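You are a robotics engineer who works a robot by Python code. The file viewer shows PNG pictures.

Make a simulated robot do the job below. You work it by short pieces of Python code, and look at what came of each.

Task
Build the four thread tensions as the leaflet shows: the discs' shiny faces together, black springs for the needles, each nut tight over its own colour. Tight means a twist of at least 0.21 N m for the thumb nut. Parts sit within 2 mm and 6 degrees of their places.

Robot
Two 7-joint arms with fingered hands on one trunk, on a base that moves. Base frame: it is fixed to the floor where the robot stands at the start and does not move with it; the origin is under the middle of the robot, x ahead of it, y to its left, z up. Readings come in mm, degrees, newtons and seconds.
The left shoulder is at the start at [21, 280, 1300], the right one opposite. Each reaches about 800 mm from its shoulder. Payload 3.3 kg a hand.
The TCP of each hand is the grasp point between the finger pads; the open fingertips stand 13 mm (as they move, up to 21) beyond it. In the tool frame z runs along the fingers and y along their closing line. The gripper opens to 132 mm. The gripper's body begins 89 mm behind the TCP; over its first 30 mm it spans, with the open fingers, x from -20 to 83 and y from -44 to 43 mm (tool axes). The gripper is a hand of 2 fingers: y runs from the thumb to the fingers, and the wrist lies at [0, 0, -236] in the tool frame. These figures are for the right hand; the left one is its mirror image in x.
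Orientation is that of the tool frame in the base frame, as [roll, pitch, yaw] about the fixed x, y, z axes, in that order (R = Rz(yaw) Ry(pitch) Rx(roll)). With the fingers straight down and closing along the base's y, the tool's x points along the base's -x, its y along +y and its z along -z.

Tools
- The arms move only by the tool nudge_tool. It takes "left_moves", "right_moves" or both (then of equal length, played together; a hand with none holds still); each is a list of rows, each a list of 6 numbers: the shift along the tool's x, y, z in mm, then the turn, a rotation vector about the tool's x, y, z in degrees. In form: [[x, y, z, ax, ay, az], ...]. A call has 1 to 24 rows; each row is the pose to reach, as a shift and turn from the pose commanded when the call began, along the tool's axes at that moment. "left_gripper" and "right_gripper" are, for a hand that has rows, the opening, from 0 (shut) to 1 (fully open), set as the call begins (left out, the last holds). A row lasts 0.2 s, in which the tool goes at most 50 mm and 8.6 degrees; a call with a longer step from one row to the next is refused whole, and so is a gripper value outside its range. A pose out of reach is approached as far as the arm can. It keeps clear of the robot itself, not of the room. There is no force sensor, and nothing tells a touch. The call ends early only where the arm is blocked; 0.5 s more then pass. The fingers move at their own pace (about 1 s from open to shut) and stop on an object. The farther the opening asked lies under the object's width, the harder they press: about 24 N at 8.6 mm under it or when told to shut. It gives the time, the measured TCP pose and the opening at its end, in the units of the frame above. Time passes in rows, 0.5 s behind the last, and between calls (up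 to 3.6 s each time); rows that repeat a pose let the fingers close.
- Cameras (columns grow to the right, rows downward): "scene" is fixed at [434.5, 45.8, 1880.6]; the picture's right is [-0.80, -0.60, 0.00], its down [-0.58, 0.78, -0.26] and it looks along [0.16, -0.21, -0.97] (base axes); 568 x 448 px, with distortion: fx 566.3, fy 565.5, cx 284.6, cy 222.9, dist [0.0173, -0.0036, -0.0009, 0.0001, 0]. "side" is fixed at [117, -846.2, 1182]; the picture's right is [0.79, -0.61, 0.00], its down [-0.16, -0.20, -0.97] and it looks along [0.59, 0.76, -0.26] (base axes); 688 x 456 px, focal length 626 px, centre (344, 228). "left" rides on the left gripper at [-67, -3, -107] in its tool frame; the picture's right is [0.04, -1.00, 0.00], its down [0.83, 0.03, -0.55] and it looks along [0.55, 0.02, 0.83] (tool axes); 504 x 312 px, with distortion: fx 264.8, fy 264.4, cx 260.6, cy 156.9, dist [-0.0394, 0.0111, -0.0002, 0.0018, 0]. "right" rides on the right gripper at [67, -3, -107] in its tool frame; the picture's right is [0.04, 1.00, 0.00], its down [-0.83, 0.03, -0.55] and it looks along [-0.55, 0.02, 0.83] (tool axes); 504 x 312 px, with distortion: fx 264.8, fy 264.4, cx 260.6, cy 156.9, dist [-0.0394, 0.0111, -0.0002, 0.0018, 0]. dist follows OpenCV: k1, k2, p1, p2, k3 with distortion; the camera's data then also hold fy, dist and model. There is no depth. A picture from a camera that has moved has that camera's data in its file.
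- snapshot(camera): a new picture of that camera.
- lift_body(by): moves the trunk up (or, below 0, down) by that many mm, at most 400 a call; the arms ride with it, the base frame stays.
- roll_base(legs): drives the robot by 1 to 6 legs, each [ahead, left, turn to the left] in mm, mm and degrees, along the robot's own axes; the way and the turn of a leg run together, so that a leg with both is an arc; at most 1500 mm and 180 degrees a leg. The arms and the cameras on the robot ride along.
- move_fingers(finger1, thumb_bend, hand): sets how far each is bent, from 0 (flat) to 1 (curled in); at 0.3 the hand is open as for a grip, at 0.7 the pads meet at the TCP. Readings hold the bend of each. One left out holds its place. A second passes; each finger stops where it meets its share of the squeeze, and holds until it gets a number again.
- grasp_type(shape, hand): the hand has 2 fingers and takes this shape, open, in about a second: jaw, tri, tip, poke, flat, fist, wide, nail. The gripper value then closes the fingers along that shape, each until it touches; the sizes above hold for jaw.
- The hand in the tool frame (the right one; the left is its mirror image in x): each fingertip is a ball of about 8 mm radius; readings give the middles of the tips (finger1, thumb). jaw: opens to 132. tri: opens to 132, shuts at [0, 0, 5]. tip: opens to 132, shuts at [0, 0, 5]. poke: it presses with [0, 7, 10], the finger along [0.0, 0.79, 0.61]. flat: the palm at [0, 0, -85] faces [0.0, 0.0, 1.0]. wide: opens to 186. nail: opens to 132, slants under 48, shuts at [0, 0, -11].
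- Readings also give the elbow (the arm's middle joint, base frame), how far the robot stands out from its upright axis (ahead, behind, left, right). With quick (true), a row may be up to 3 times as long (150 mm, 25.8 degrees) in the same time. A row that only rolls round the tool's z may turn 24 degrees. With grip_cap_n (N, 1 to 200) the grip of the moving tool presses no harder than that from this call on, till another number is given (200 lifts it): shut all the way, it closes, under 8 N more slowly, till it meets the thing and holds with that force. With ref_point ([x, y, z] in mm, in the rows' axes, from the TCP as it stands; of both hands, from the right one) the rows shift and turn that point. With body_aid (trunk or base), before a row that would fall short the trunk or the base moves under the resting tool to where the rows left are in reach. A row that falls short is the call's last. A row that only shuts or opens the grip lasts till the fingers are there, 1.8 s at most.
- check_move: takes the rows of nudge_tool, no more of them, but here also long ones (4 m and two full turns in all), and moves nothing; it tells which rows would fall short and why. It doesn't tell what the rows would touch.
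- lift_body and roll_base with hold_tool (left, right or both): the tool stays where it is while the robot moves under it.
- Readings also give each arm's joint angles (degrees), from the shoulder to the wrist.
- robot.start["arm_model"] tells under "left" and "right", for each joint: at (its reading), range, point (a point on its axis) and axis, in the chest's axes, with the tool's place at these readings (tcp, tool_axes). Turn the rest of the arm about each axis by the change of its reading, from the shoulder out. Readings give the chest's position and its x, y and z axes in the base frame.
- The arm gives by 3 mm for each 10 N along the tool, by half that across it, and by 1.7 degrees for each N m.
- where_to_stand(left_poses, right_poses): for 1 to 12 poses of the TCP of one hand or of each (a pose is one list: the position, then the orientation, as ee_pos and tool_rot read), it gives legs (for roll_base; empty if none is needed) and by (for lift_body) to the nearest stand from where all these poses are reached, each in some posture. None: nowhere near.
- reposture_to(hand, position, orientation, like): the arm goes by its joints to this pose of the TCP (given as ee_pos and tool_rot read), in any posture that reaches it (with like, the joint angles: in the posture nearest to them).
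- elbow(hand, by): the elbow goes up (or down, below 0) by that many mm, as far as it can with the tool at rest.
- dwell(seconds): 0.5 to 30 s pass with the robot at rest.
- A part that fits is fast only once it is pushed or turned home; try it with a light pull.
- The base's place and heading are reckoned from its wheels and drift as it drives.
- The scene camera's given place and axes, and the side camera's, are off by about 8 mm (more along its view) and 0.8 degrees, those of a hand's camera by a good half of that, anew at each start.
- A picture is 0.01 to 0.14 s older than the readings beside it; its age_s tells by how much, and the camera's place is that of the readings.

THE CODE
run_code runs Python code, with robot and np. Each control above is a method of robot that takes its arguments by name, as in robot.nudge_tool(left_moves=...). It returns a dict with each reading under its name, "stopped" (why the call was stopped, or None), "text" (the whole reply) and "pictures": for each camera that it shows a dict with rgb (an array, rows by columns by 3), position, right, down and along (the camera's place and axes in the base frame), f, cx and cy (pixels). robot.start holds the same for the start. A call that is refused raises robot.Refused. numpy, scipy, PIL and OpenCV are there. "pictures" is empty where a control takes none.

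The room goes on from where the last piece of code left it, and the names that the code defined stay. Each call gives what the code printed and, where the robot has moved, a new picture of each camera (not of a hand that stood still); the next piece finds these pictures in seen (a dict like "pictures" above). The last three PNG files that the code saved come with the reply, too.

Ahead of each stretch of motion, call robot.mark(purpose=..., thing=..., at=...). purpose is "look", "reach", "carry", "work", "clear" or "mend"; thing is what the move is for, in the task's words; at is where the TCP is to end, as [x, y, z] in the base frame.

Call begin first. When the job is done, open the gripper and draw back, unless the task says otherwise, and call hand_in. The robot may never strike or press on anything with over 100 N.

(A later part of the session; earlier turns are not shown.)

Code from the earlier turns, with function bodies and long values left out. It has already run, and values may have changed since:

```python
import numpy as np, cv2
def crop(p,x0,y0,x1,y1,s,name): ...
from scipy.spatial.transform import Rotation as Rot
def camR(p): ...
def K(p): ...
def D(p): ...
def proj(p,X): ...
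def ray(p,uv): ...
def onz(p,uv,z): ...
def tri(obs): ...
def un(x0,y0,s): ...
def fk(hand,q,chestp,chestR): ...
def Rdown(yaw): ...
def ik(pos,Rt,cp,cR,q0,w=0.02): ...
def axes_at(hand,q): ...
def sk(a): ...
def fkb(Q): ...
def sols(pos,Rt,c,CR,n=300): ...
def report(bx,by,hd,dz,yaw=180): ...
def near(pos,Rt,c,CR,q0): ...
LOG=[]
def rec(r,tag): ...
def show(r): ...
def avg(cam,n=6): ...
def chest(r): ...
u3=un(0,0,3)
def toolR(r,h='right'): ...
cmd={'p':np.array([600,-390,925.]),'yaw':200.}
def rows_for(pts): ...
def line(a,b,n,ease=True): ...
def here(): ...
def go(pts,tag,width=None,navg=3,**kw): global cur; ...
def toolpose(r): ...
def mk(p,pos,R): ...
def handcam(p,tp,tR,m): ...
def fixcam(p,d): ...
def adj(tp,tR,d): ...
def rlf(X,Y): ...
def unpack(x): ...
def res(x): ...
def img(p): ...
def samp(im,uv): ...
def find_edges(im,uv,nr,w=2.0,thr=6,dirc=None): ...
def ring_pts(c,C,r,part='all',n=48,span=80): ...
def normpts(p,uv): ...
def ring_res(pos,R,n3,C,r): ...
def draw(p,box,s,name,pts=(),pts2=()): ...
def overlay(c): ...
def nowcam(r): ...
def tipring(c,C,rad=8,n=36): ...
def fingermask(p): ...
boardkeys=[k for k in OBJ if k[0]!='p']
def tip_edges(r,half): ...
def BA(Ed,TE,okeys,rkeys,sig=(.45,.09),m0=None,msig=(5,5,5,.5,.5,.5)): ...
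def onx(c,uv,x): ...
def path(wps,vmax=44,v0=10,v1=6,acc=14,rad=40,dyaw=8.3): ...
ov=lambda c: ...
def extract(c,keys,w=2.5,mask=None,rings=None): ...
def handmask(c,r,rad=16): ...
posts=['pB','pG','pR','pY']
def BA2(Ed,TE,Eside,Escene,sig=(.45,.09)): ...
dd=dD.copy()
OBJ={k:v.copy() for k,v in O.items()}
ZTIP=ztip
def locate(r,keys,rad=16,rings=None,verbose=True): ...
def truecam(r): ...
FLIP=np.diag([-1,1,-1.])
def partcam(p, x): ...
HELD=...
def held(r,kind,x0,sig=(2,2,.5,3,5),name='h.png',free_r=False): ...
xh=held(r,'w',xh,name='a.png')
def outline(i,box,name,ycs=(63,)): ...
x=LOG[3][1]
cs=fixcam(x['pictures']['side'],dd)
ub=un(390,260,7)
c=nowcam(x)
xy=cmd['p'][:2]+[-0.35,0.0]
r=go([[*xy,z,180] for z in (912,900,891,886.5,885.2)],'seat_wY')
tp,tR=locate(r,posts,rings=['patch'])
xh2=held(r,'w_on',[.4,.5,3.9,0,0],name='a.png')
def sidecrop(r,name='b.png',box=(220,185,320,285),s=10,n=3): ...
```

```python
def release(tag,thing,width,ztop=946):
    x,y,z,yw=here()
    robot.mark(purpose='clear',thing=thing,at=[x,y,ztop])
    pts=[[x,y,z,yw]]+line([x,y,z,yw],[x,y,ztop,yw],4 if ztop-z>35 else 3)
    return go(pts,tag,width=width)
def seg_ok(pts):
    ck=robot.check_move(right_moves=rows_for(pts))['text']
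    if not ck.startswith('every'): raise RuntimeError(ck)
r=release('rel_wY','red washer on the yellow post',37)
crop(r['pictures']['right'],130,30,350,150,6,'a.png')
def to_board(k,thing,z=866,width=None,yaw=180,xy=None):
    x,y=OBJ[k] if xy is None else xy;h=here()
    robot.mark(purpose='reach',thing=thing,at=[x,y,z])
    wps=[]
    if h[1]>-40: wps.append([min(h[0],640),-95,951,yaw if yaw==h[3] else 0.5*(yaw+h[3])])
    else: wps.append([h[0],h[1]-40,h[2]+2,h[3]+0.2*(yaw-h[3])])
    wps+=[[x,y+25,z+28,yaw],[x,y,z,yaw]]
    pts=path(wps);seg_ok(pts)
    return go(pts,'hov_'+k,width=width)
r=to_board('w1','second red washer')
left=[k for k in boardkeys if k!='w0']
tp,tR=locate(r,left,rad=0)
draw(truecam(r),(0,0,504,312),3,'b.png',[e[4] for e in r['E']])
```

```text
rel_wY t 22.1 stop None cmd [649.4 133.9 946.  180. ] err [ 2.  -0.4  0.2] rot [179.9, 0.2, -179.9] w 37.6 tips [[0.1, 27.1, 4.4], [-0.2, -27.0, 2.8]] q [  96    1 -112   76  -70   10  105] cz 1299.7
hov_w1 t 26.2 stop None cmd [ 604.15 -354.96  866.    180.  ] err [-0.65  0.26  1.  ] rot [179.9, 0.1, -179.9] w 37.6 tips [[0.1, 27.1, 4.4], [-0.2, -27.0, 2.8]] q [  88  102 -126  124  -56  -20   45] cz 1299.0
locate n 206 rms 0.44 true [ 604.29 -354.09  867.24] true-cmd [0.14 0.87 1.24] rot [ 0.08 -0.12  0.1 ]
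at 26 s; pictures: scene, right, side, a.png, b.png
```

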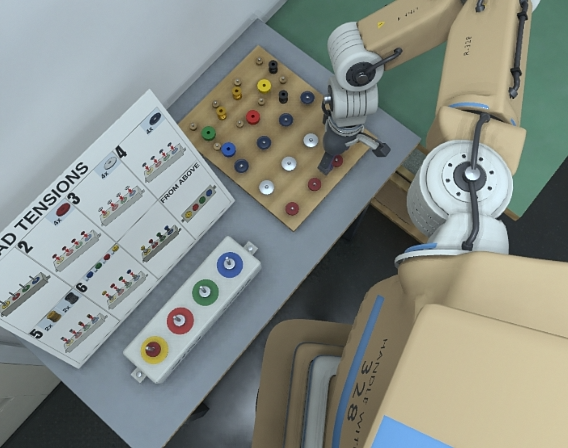

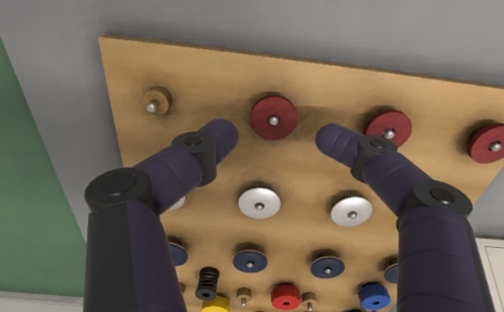

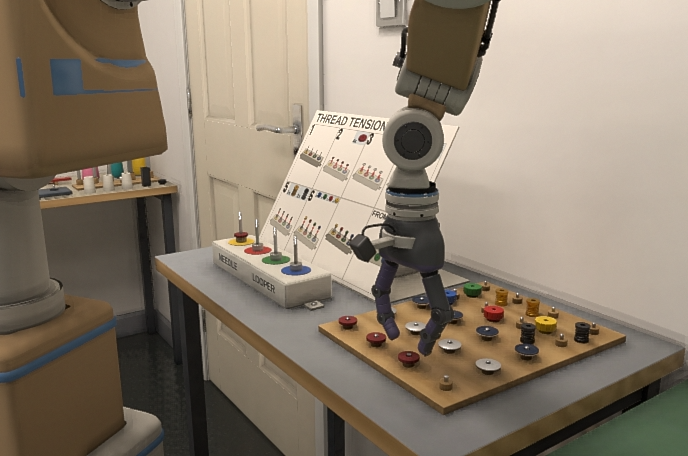

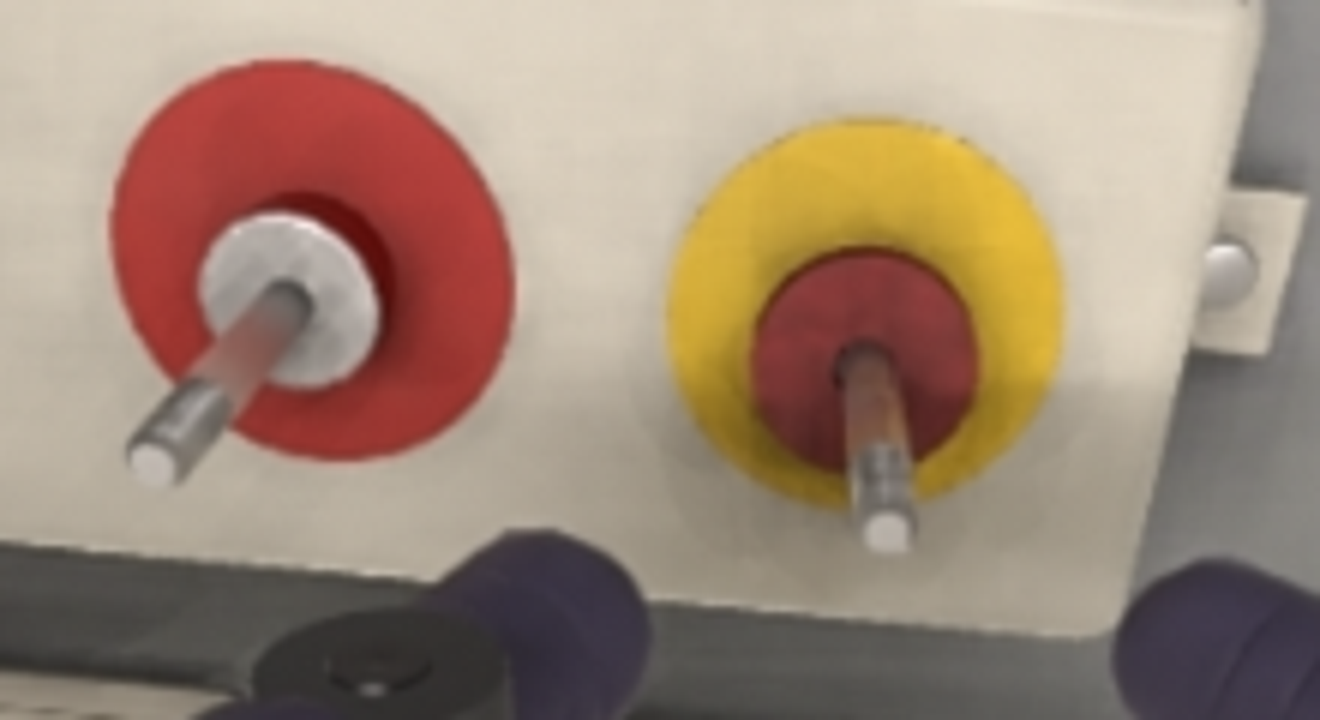

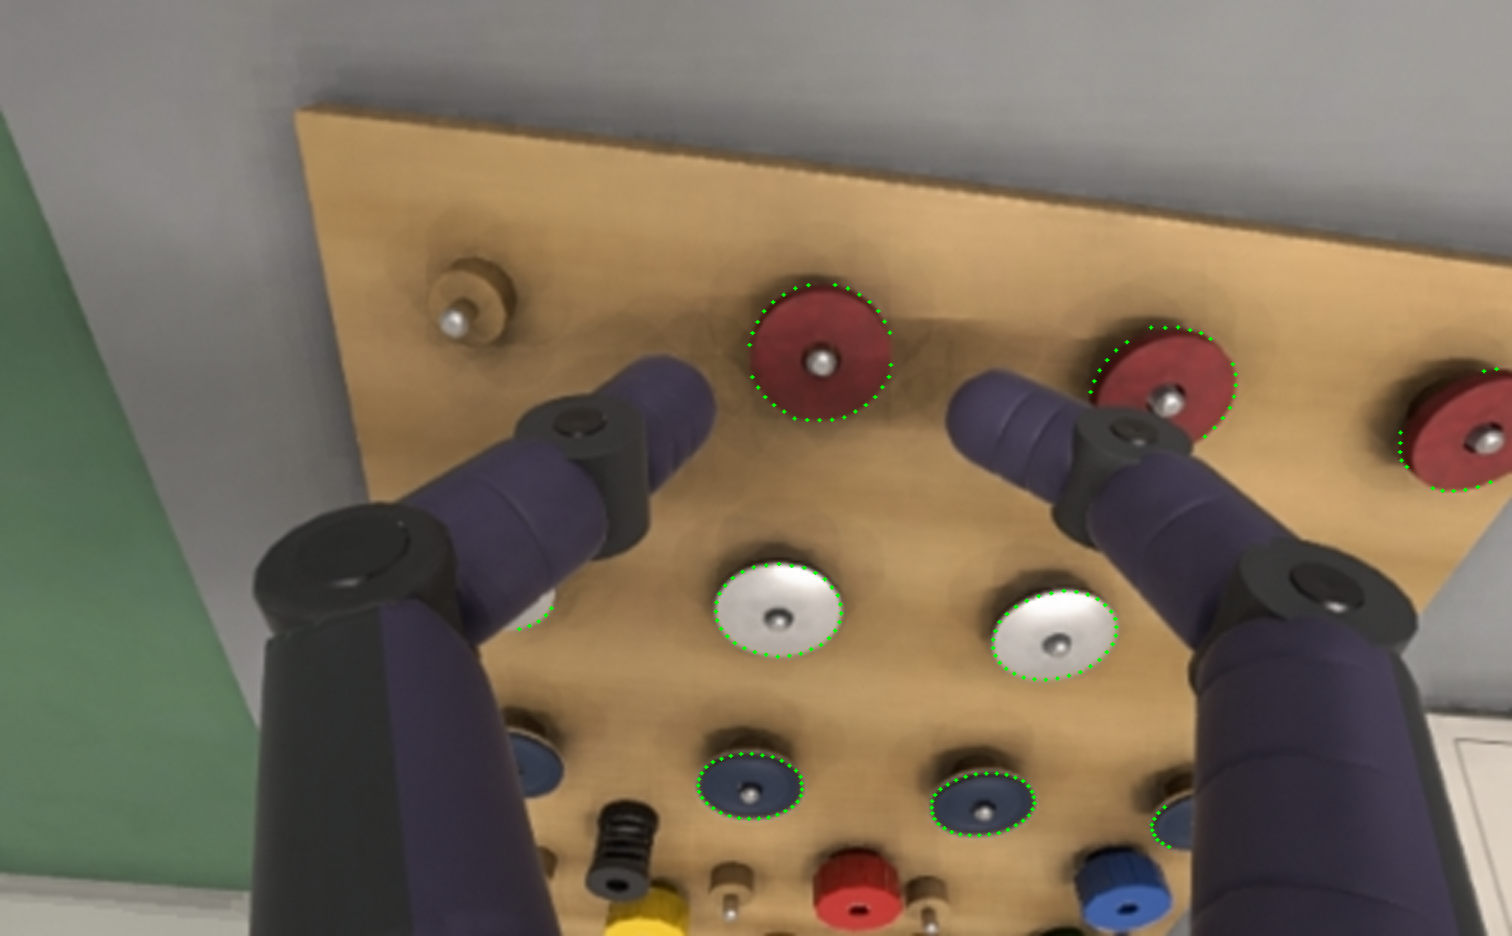

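```python
def grip(tag,cap=10,dxyz=(0,0,0)):
    h=here();h[:3]+=dxyz
    return go([h],tag,width=0,grip_cap_n=cap)
def carry(k,post,thing,zh=940,off=(0.3,-0.7),zlift=12,ztr=952):
    h=here();x,y=OBJ[post]+off
    robot.mark(purpose='carry',thing=thing,at=[x,y,zh])
    up=[[h[0],h[1],h[2]+4,h[3]],[h[0],h[1],h[2]+zlift,h[3]]]
    sv=(cmd['p'].copy(),cmd['yaw']);cmd['p']=np.array(up[-1][:3])
    if y>-40: wps=[[h[0],h[1]+8,h[2]+45,h[3]],[min(h[0],640)*0.3+0.7*632,-120,ztr,180],[x-1,y-22,ztr+2,180],[x,y,zh,180]]
    else: wps=[[h[0],h[1]+8,h[2]+45,h[3]],[x*0.85+0.15*h[0],y-40,ztr+2,180],[x,y,zh,180]]
    try: pts=up+path(wps,v0=20)
    finally: cmd['p'],cmd['yaw']=sv
    seg_ok(pts)
    return go(pts,'hov_'+post+'_'+k,navg=4)
def aim(r,kind,x0,post,zhole=0,name='a.png',rings=['patch'],rad=17,**kw):
    tp,tR=locate(r,posts,rings=rings,rad=rad);xh=held(r,kind,x0,name=name,**kw)
    Rp=Rot.from_rotvec(np.radians([xh[3],xh[4],0])).as_matrix()@FLIP
    hole=tp+tR@(xh[:3]+Rp@[0,0,zhole]);d=OBJ[post]-hole[:2]
    print('hole',hole,'correction',d);return xh,d,hole
xy=cmd['p'][:2]+OBJ['w1']-tp[:2]+[-0.2,0]
robot.mark(purpose='reach',thing='second red washer',at=[*xy,845])
r=go([[*xy,z,180] for z in (858,849,845)],'at_w1')
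tp,tR=locate(r,left,rad=0);print(tp[:2]-OBJ['w1'])
assert np.linalg.norm(tp[:2]-OBJ['w1'])<1.2 and 845<tp[2]<846.8
r=grip('grip_w1');left.remove('w1');tp,tR=locate(r,left)
xh=held(r,'w_on',[0.3,0.3,tp[2]-842.33,0,0],name='b.png')
assert 17<r['right_width']<27
r=carry('w1','pR','red washer to the red post')
xh,d,hole=aim(r,'w',xh,'pR',-4)
```

```text
at_w1 t 27.2 stop None cmd [ 603.8  -355.83  845.    180.  ] err [-0.5  -0.17  1.4 ] rot [179.9, 0.0, -179.9] w 37.6 tips [[0.1, 27.1, 4.4], [-0.2, -27.0, 2.8]] q [  82   98 -128  121  -47  -21   43] cz 1298.9
locate n 195 rms 0.57 true [ 602.94 -355.53  845.75] true-cmd [-0.87  0.3   0.75] rot [0.01 0.06 0.15]
[-1.21 -0.57]
Traceback (most recent call last):
  File "code35", line 25, in <module>
    assert np.linalg.norm(tp[:2]-OBJ['w1'])<1.2 and 845<tp[2]<846.8
           ^^^^^^^^^^^^^^^^^^^^^^^^^^^^^^^^^^^^^^^^^^^^^^^^^^^^^^^^
AssertionError
at 27 s; pictures: scene, right, side
```

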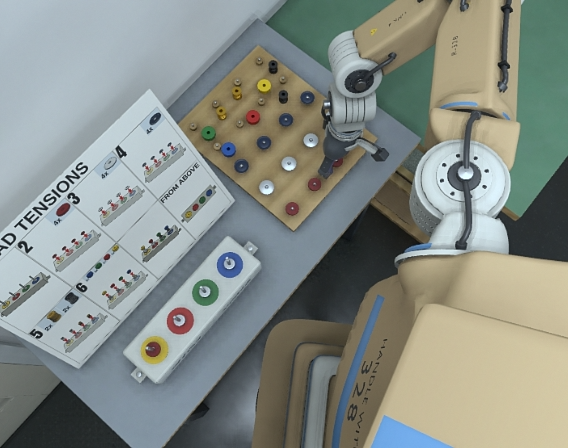

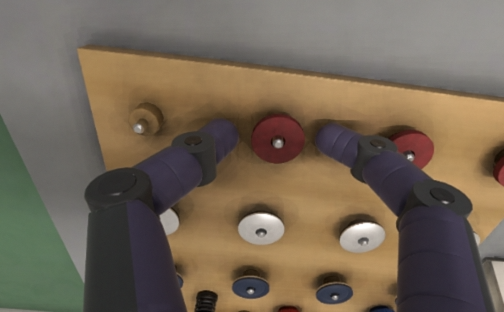

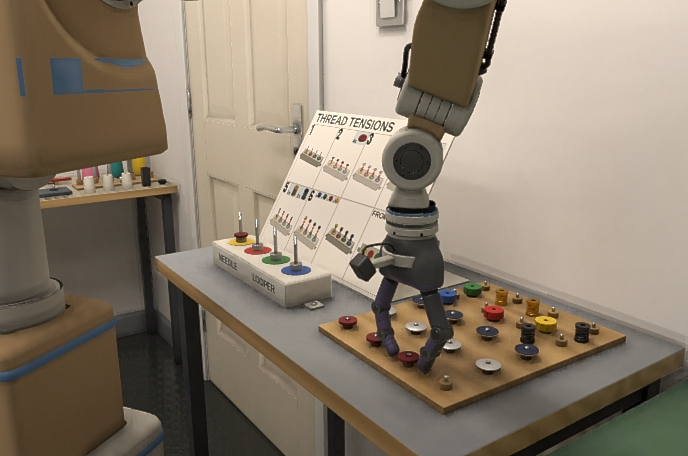

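```python
r=grip('grip_w1',dxyz=(0.7,0.2,0.2));left.remove('w1');tp,tR=locate(r,left)
xh=held(r,'w_on',[0.3,0.3,tp[2]-842.33,0,0],name='b.png')
assert 17<r['right_width']<27
r=carry('w1','pR','red washer to the red post')
xh,d,hole=aim(r,'w',xh,'pR',-4)
```

```text
grip_w1 t 28.6 stop None cmd [ 604.5  -355.63  845.2   180.  ] err [ 0.1  -0.67  0.9 ] rot [179.9, 0.1, -179.9] w 20.0 tips [[-0.7, 16.0, 4.4], [0.0, -18.7, 3.4]] q [  82   98 -128  121  -47  -21   43] cz 1298.9
locate n 165 rms 0.58 true [ 603.66 -355.03  846.3 ] true-cmd [-0.85  0.6   1.1 ] rot [-0.01  0.    0.1 ]
held [-1.17 -0.81  3.8   0.03 -0.91] rms 0.48 ring res [0.05, 0.2]
hov_pR_w1 t 32.5 stop None cmd [645.62  68.26 940.   180.  ] err [-1.12 -0.66 -1.2 ] rot [179.9, 0.1, -179.9] w 19.5 tips [[-0.7, 16.0, 4.4], [0.0, -18.7, 3.4]] q [  95   14 -110   96  -70    2  111] cz 1299.6
locate n 110 rms 0.58 true [644.59  68.02 939.67] true-cmd [-1.03 -0.24 -0.33] rot [ 0.06 -0.15  0.06]
held [-2.03 -0.18  4.98 -0.2  -1.33] rms 0.61 ring res [-0.01, 0.19, 0.06, 0.11]
hole [646.74  67.87 930.7 ] correction [-1.41  1.09]
at 33 s; pictures: scene, right, side, b.png, a.png
```

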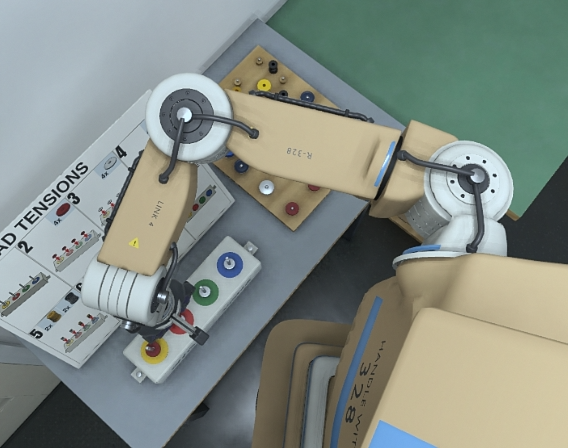

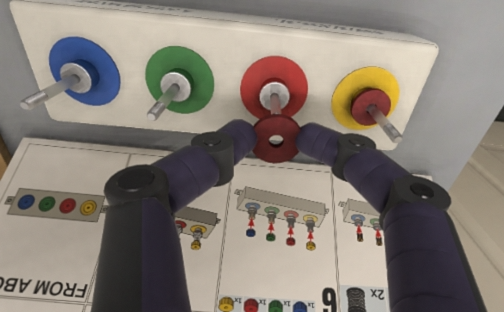

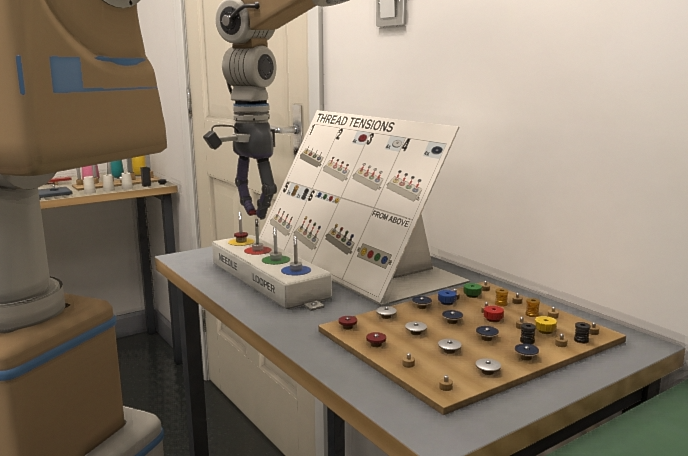

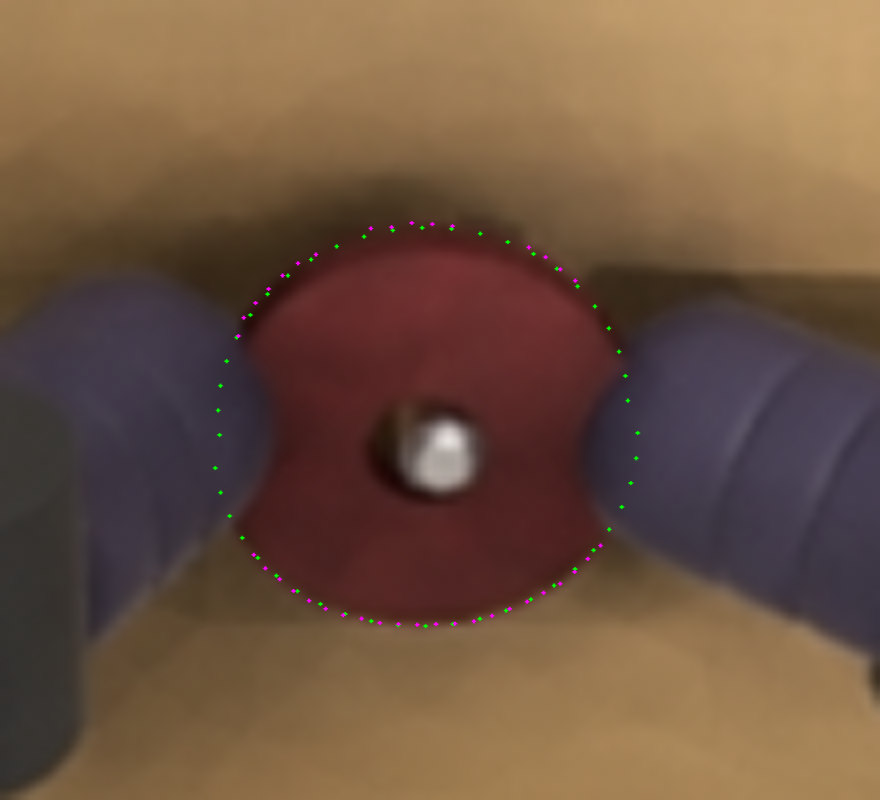

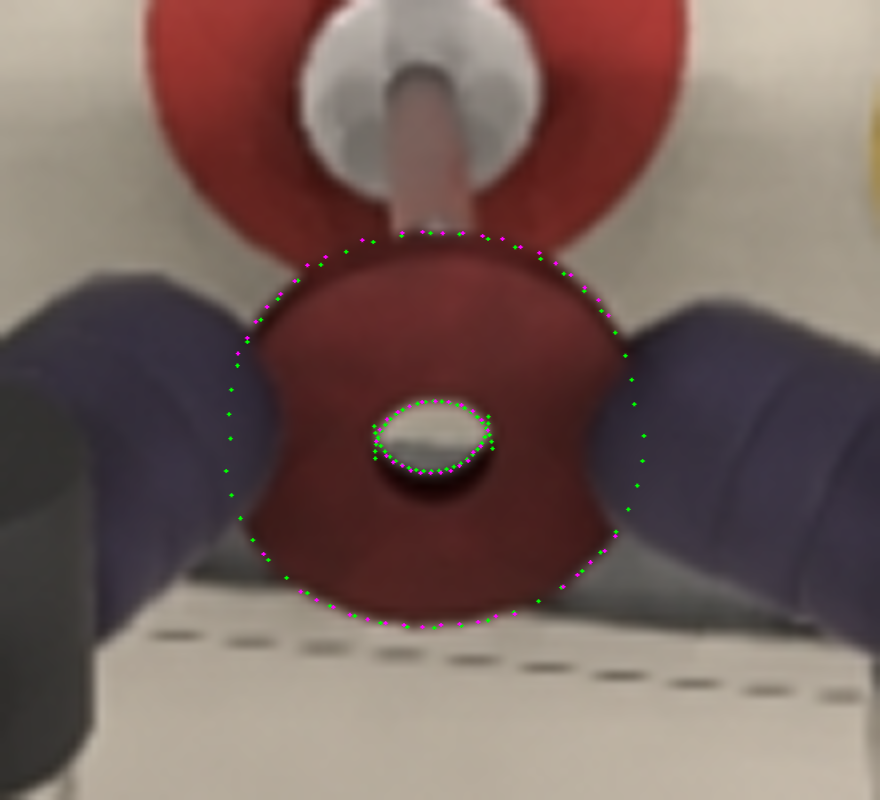

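```python
def thread(tag,post,kind,xh,d,zbot,name='a.png',depth=4.0,rad=17):
    # zbot: tool z of the part's underside at the hole
    h=here();xy=h[:2]+d;zc=ZTIP+zbot
    r=go([[*xy,z,h[3]] for z in (max(zc+4,(h[2]+zc+2)/2),zc+1.5,zc-1,zc-depth)],tag)
    tp,tR=locate(r,posts,rings=['patch'],rad=rad);x2=held(r,kind,xh,sig=(2,2,.4,3,5),name=name)
    hole=tp+tR@x2[:3];print('shift in hand',x2-xh,'off post',hole[:2]-OBJ[post])
    return r,x2,OBJ[post]-hole[:2]
def seat(tag,thing,d,zs,kind,xh,name='b.png',rad=17):
    h=here();xy=h[:2]+d;robot.mark(purpose='carry',thing=thing,at=[*xy,zs])
    L=h[2]-zs
    fr=(0.2,0.5,0.8,0.95,1) if L>28 else (0.3,0.7,0.93,1)
    r=go([[*xy,h[2]-L*f_,h[3]] for f_ in fr],tag)
    tp,tR=locate(r,posts,rings=['patch'],rad=rad);x2=held(r,kind,xh,sig=(2,2,.6,3,5),name=name);print('part at',tp+tR@x2[:3])
    return r
xh=np.array([-1.7,-0.18,4.4,-0.2,-1.3])
r,x2,d=thread('on_pR','pR','w_on',xh,np.array([-1.1,1.1]),8.5)
assert abs(x2[0]-xh[0])<1 and abs(x2[4]-xh[4])<4 and r['true'][0][2]-cmd['p'][2]<1.3
r=seat('seat_wR','red washer onto the red post collar',0.6*d,885.3,'w_on',x2)
```

```text
on_pR t 33.6 stop None cmd [644.52  69.36 927.07 180.  ] err [-0.32 -0.36 -1.27] rot [-180.0, 0.1, -179.9] w 19.5 tips [[-0.7, 16.0, 4.4], [0.0, -18.7, 3.4]] q [  93   14 -111   94  -69    1  110] cz 1299.6
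locate n 102 rms 0.50 true [644.23  69.68 927.1 ] true-cmd [-0.3   0.32  0.03] rot [ 0.05 -0.09  0.1 ]
held [-1.75 -0.28  4.27 -0.01  0.64] rms 0.46 ring res [0.04, 0.22]
shift in hand [-0.05 -0.1  -0.13  0.19  1.94] off post [0.66 0.44]
seat_wR t 34.9 stop None cmd [644.13  69.1  885.3  180.  ] err [ 0.57 -0.5  -0.6 ] rot [-180.0, 0.1, -179.9] w 19.6 tips [[-0.7, 16.0, 4.4], [0.0, -18.7, 3.4]] q [  88   12 -113   90  -66   -3  107] cz 1299.6
locate n 76 rms 0.52 true [643.21  68.86 885.6 ] true-cmd [-0.92 -0.24  0.3 ] rot [-0.   -0.02  0.07]
held [  0.31  -0.18   2.38   0.38 -17.9 ] rms 1.52 ring res [0.15, 0.19]
part at [642.9   68.68 883.22]
at 35 s; pictures: scene, right, side, a.png, b.png
```

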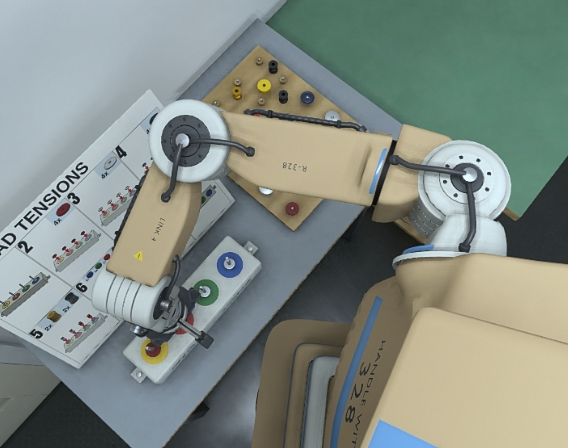

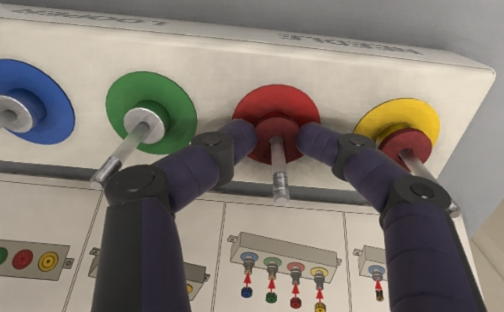

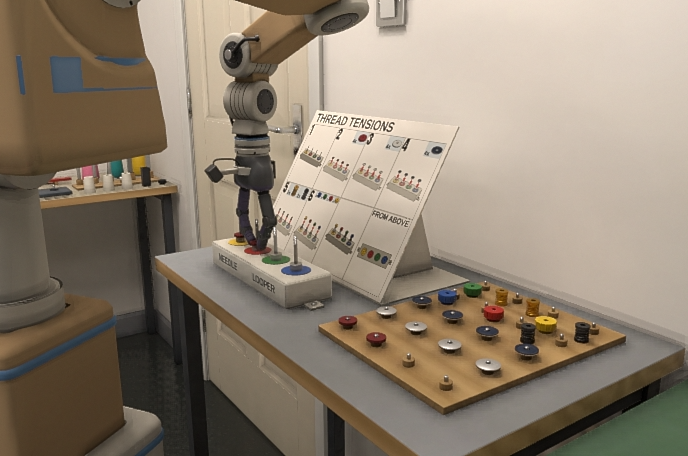

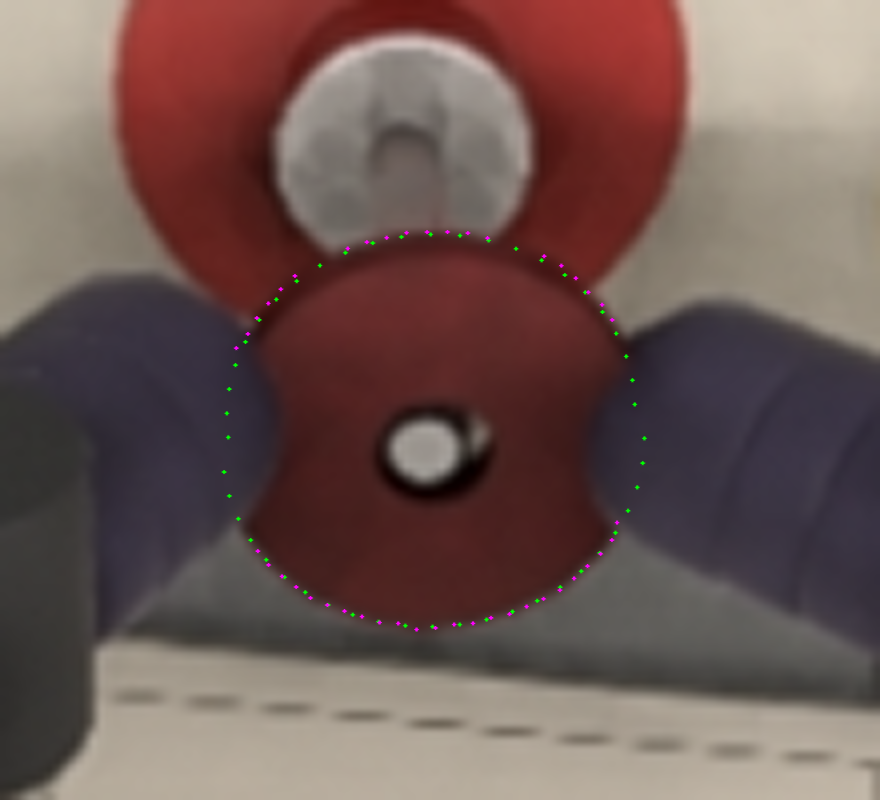

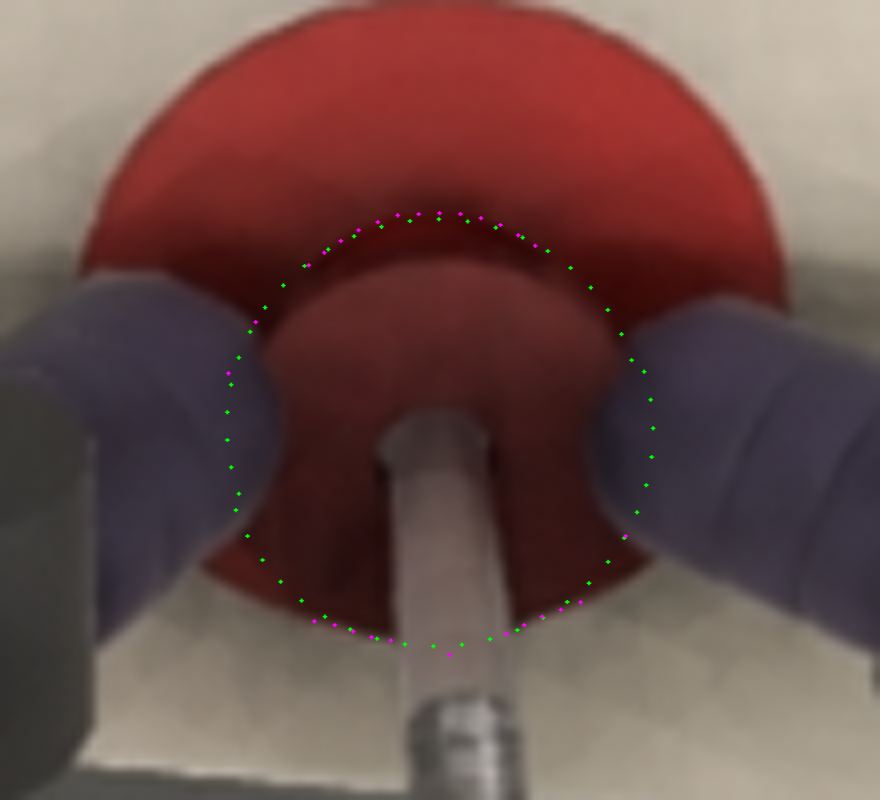

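```python
def reach(k,thing,ztrue,width=None,yaw=180,xy=None,bias=(-0.4,0.6,0.9),zv=24,ztr=951):
    x,y=(OBJ[k] if xy is None else np.array(xy))-np.array(bias[:2]);z=ztrue-bias[2];h=here()
    robot.mark(purpose='reach',thing=thing,at=[x,y,z])
    wps=[]
    if h[1]>-40: wps.append([min(h[0],640),-95,ztr,0.5*(yaw+h[3])])
    else: wps.append([h[0],h[1]-40,h[2]+1,h[3]+0.2*(yaw-h[3])])
    dirn=np.array(wps[0][:2])-[x,y];dirn/=np.linalg.norm(dirn)
    wps+=[[x+14*dirn[0],y+14*dirn[1],z+zv+26,yaw],[x,y,z+zv,yaw]]
    pts=path(wps,v1=16)+[np.array([x,y,z+q,yaw]) for q in (zv*0.5,zv*0.15,0)]
    seg_ok(pts)
    return go(pts,'at_'+k,width=width)
r=release('rel_wR','red washer on the red post',37)
crop(r['pictures']['right'],130,30,420,150,5,'a.png')
r=reach('w2','third red washer',845.9)
tp,tR=locate(r,left,rad=0);e=np.r_[OBJ['w2'],845.9]-tp;print('to go',e)
assert np.abs(e).max()<1.6
r=grip('grip_w2',dxyz=0.8*e);left.remove('w2');tp,tR=locate(r,left)
xh=held(r,'w_on',[0.,0.,tp[2]-842.33,0,0],name='b.png')
assert 17<r['right_width']<27
r=carry('w2','pG','red washer to the green post',off=(0.6+xh[0],-xh[1]-0.2))
xh,d,hole=aim(r,'w',xh+[0,0,.2,0,0],'pG',-4,name='c.png',sig=(2,2,.25,3,5))
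```

```text
rel_wR t 37.1 stop None cmd [644.13  69.1  946.   180.  ] err [-1.13  0.1  -0.4 ] rot [179.9, 0.2, -179.9] w 37.8 tips [[-0.4, 27.1, 5.5], [0.5, -27.3, 3.9]] q [  96   14 -110   96  -71    3  112] cz 1299.0
at_w2 t 41.1 stop None cmd [ 609.79 -289.82  845.    180.  ] err [ 0.31  0.52 -0.1 ] rot [179.9, 0.1, -179.9] w 37.8 tips [[-0.4, 27.1, 5.5], [0.5, -27.3, 3.9]] q [  82   84 -128  125  -49  -25   61] cz 1301.2
locate n 210 rms 0.54 true [ 609.55 -289.01  845.47] true-cmd [-0.24  0.81  0.47] rot [ 0.03 -0.03  0.13]
to go [-0.16 -0.21  0.43]
grip_w2 t 42.5 stop None cmd [ 609.66 -289.99  845.35  180.  ] err [ 0.14  0.69 -1.05] rot [179.9, 0.1, -179.9] w 21.8 tips [[0.2, 17.0, 5.2], [-0.3, -18.9, 4.1]] q [  82   84 -129  125  -49  -26   61] cz 1301.2
locate n 181 rms 0.57 true [ 608.61 -289.59  844.92] true-cmd [-1.05  0.4  -0.43] rot [ 0.03 -0.02  0.1 ]
held [-2.02  0.03  2.74  0.56 -2.51] rms 0.94 ring res [0.06, 0.18]
hov_pG_w2 t 46.0 stop None cmd [640.04   2.88 940.   180.  ] err [ 1.06 -0.28 -0.6 ] rot [180.0, -0.1, -179.9] w 21.8 tips [[0.2, 17.0, 5.2], [-0.1, -18.3, 4.6]] q [  97   26 -112  111  -70   -2  114] cz 1296.5
locate n 108 rms 0.52 true [639.75   3.55 939.9 ] true-cmd [-0.28  0.68 -0.1 ] rot [-0.05  0.08  0.04]
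held [-2.74  0.1   3.15 -0.13 -0.62] rms 0.61 ring res [-0.0, 0.19, 0.04, 0.13]
hole [642.53   3.66 932.75] correction [-1.07 -0.56]
at 46 s; pictures: scene, right, side, a.png, b.png, c.png
```

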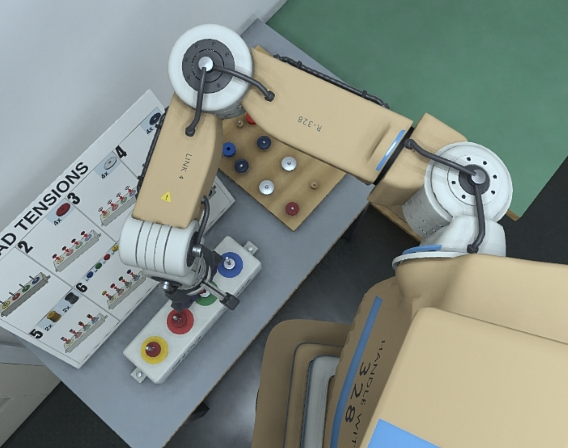

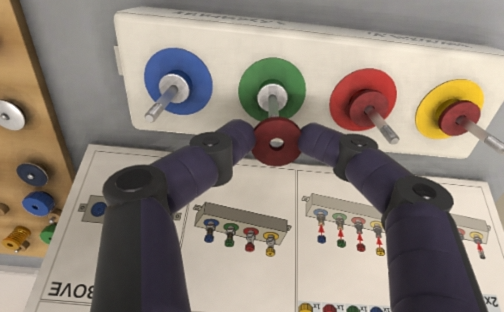

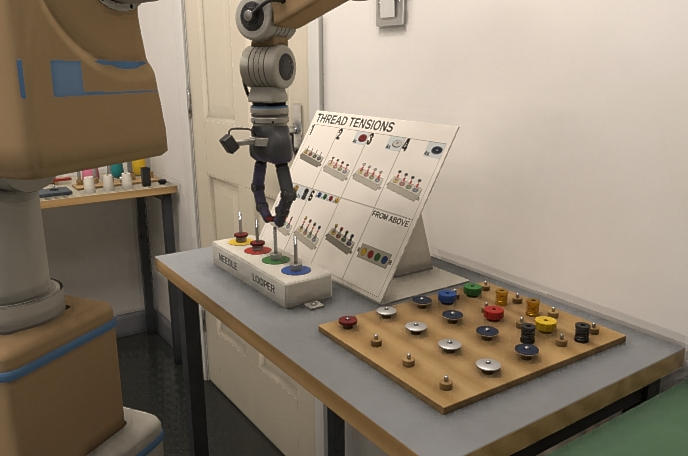

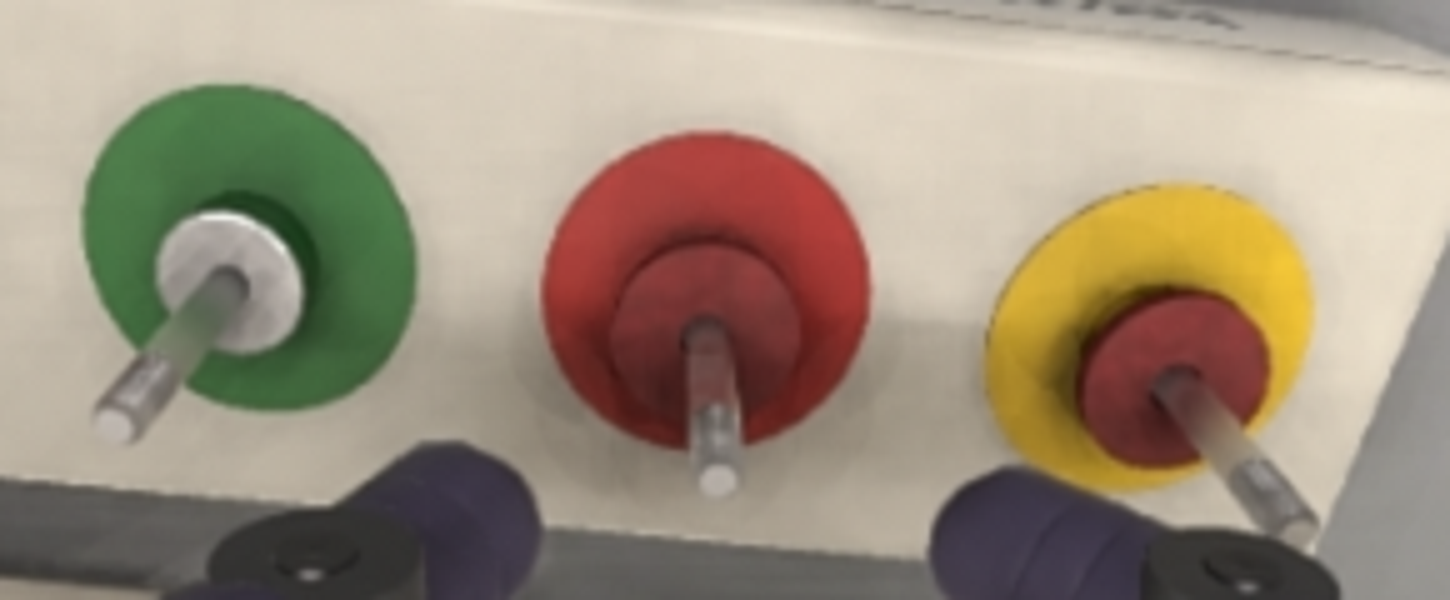

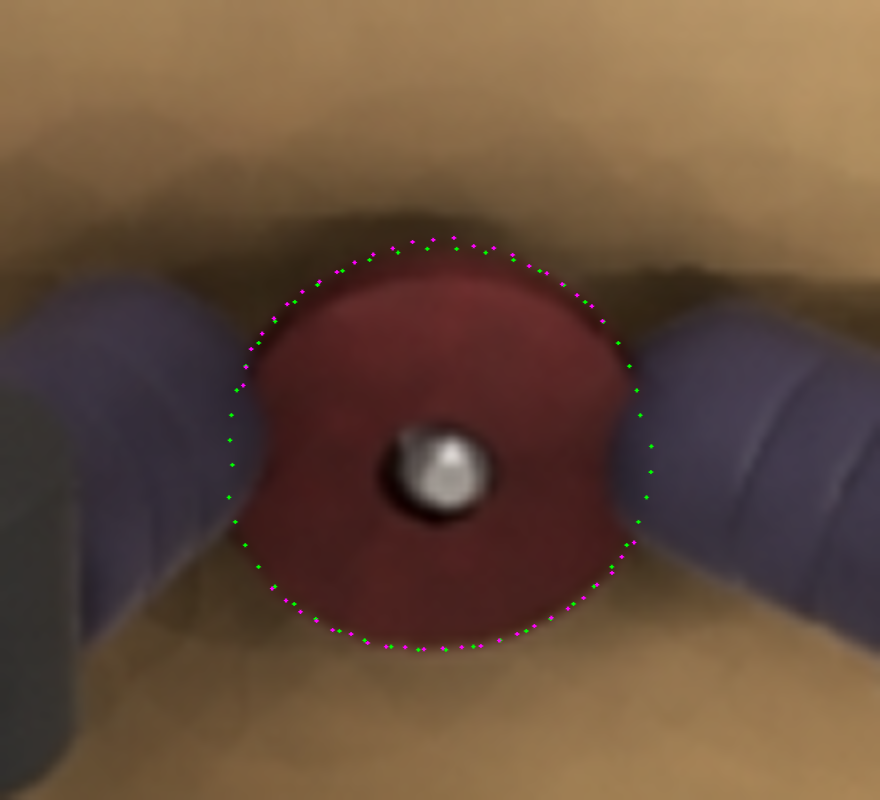

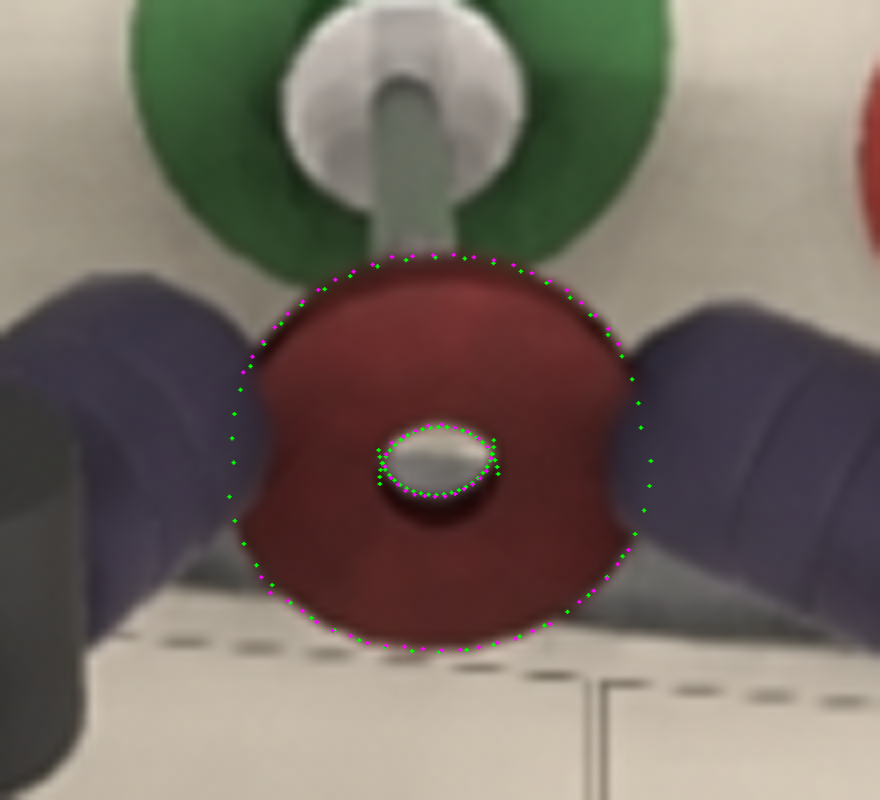

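```python
r,x2,d=thread('on_pG','pG','w_on',xh,d+[0.1,0],7.4)
assert abs(x2[0]-xh[0])<1.2 and abs(x2[4]-xh[4])<5 and r['true'][0][2]-cmd['p'][2]<1.3
r=seat('seat_wG','red washer onto the green post collar',0.6*d,881.1+x2[2]+0.1,'w_on',x2)
```

```text
on_pG t 47.1 stop None cmd [639.06   2.32 925.97 180.  ] err [ 0.34 -0.62  0.53] rot [-179.9, -0.1, -179.9] w 21.8 tips [[0.2, 17.0, 5.2], [-0.1, -18.3, 4.6]] q [  95   26 -113  110  -69   -3  113] cz 1296.5
locate n 100 rms 0.55 true [639.22   2.31 926.19] true-cmd [ 0.16 -0.01  0.22] rot [-0.13  0.16  0.05]
held [-2.72  0.19  2.95 -0.05 -2.71] rms 0.74 ring res [0.06, 0.18]
shift in hand [ 0.02  0.09 -0.2   0.08 -2.1 ] off post [ 0.48 -0.61]
seat_wG t 48.4 stop None cmd [638.77   2.69 884.15 180.  ] err [ 1.53  0.11 -0.25] rot [-179.9, -0.1, -179.9] w 21.8 tips [[0.2, 17.0, 5.2], [-0.1, -18.3, 4.6]] q [  89   24 -116  104  -64   -8  109] cz 1302.0
locate n 70 rms 0.69 true [638.79   3.27 883.88] true-cmd [ 0.02  0.58 -0.26] rot [-0.05  0.19  0.11]
held [ -1.15   0.01   2.73  -3.62 -18.09] rms 1.55 ring res [0.12, 0.19]
part at [639.93   3.28 881.15]
at 48 s; pictures: scene, right, side, a.png, b.png
```

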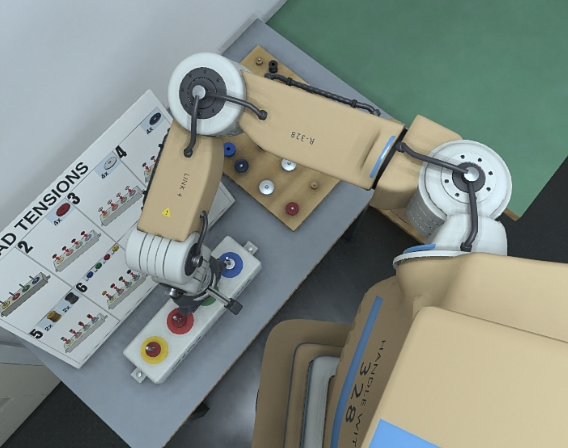

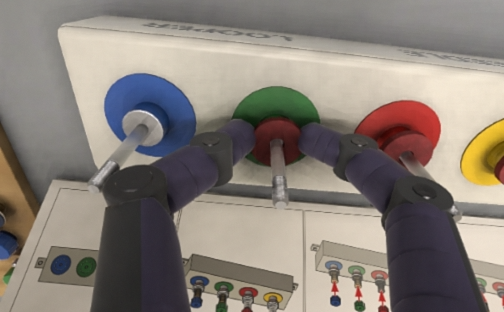

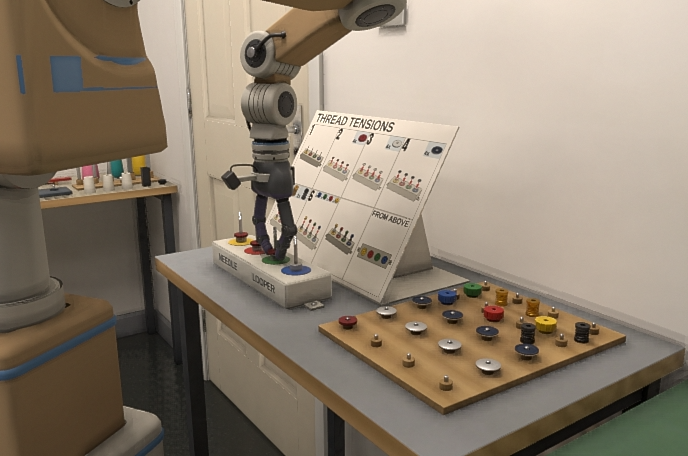

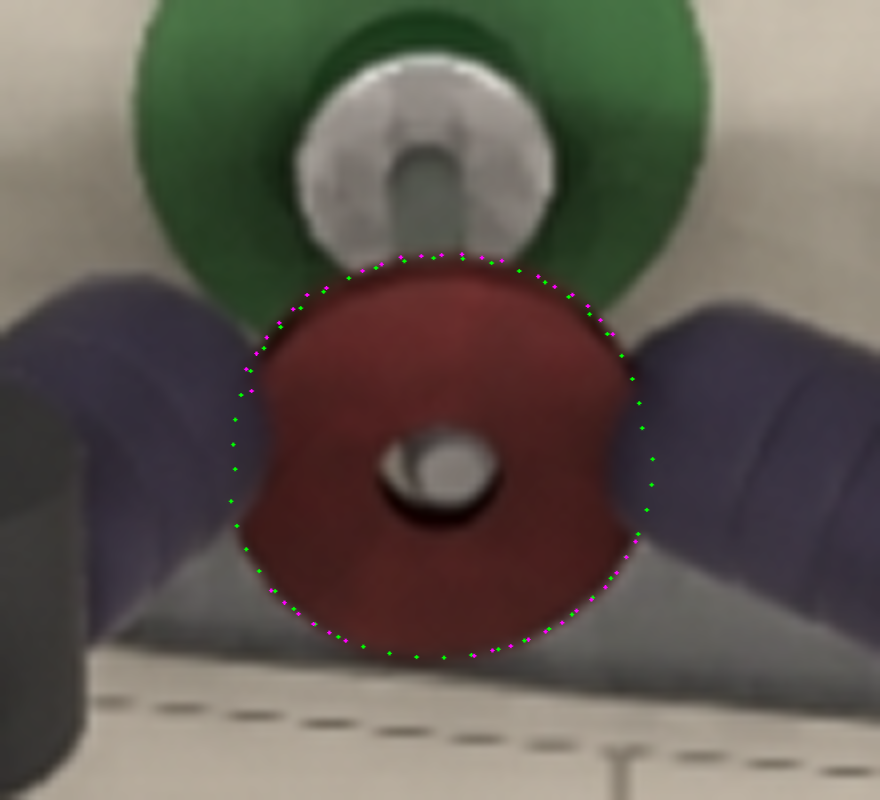

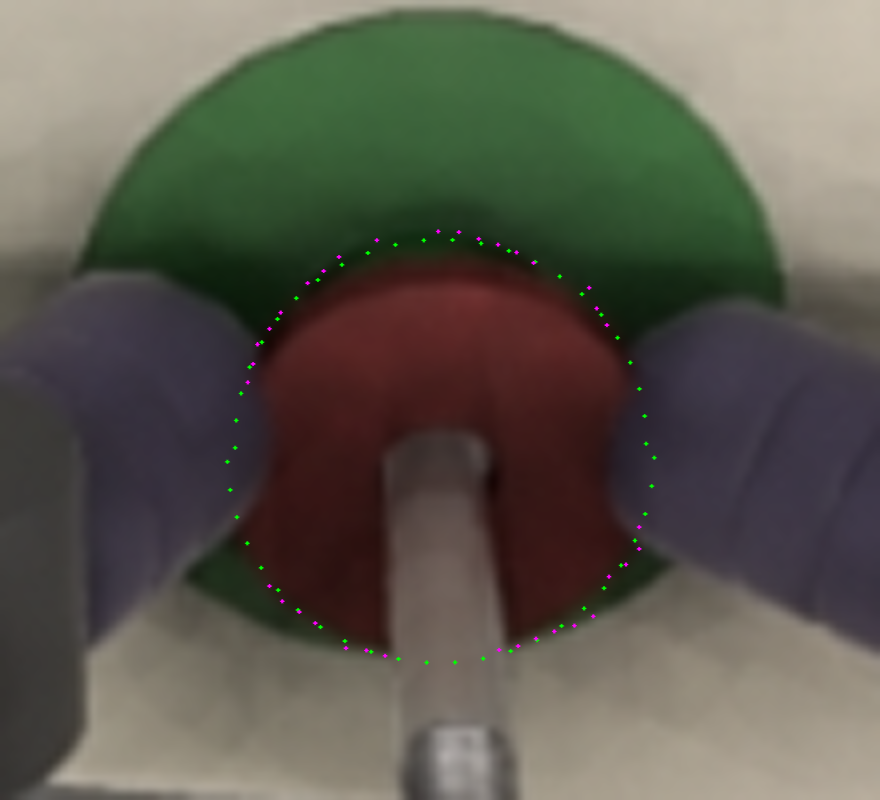

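```python
r=release('rel_wG','red washer on the green post',37)
crop(r['pictures']['right'],130,30,420,150,5,'a.png')
r=reach('w3','fourth red washer',845.9,bias=(-0.7,0.6,0.5))
tp,tR=locate(r,left,rad=0);e=np.r_[OBJ['w3'],845.9]-tp;print('to go',e)
assert np.abs(e).max()<1.6
r=grip('grip_w3',dxyz=0.5*e);left.remove('w3');tp,tR=locate(r,left)
xh=held(r,'w_on',[0.,0.,tp[2]-842.33,0,0],name='b.png')
assert 17<r['right_width']<27
r=carry('w3','pB','red washer to the blue post',off=(0.3+xh[0],-xh[1]-0.4))
xh,d,hole=aim(r,'w',xh+[0,0,.2,0,0],'pB',-4,name='c.png',sig=(2,2,.25,3,5))
```

```text
rel_wG t 50.5 stop None cmd [638.77   2.69 946.   180.  ] err [ 0.13  0.71 -1.5 ] rot [180.0, -0.1, -179.9] w 38.0 tips [[-0.1, 26.1, 5.4], [0.0, -27.6, 3.2]] q [  97   26 -111  112  -71   -2  114] cz 1302.0
at_w3 t 54.0 stop None cmd [ 615.46 -224.14  845.4   180.  ] err [-0.46  0.34  0.7 ] rot [180.0, -0.2, -179.9] w 38.0 tips [[-0.1, 26.1, 5.4], [0.0, -27.6, 3.2]] q [  80   69 -124  125  -54  -26   78] cz 1300.1
locate n 134 rms 0.63 true [ 615.06 -224.34  845.76] true-cmd [-0.39 -0.2   0.36] rot [-0.13  0.15  0.09]
to go [-0.31  0.8   0.14]
grip_w3 t 55.4 stop None cmd [ 615.3  -223.74  845.47  180.  ] err [-0.6   0.04  0.93] rot [180.0, -0.1, -179.9] w 22.3 tips [[0.1, 16.7, 3.8], [-0.3, -18.8, 4.7]] q [  80   69 -124  125  -54  -27   78] cz 1300.1
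locate n 95 rms 0.57 true [ 614.32 -223.31  845.29] true-cmd [-0.98  0.42 -0.18] rot [-0.13  0.11  0.08]
held [-1.74 -0.45  2.91 -0.99 -2.5 ] rms 0.54 ring res [0.05, 0.2]
hov_pB_w3 t 57.9 stop None cmd [636.08 -62.61 940.   180.  ] err [0.22 1.31 0.  ] rot [180.0, -0.1, -179.9] w 20.7 tips [[-0.3, 17.4, 4.6], [-0.3, -18.8, 4.7]] q [  98   38 -115  123  -70   -6  113] cz 1296.4
locate n 86 rms 0.57 true [636.27 -61.21 940.27] true-cmd [0.18 1.39 0.27] rot [-0.02  0.04  0.05]
held [-2.19 -0.04  3.62  0.29 -0.28] rms 0.84 ring res [0.02, 0.17, 0.09, 0.14]
hole [638.47 -61.28 932.65] correction [-0.95 -1.38]
at 58 s; pictures: scene, right, side, a.png, b.png, c.png
```

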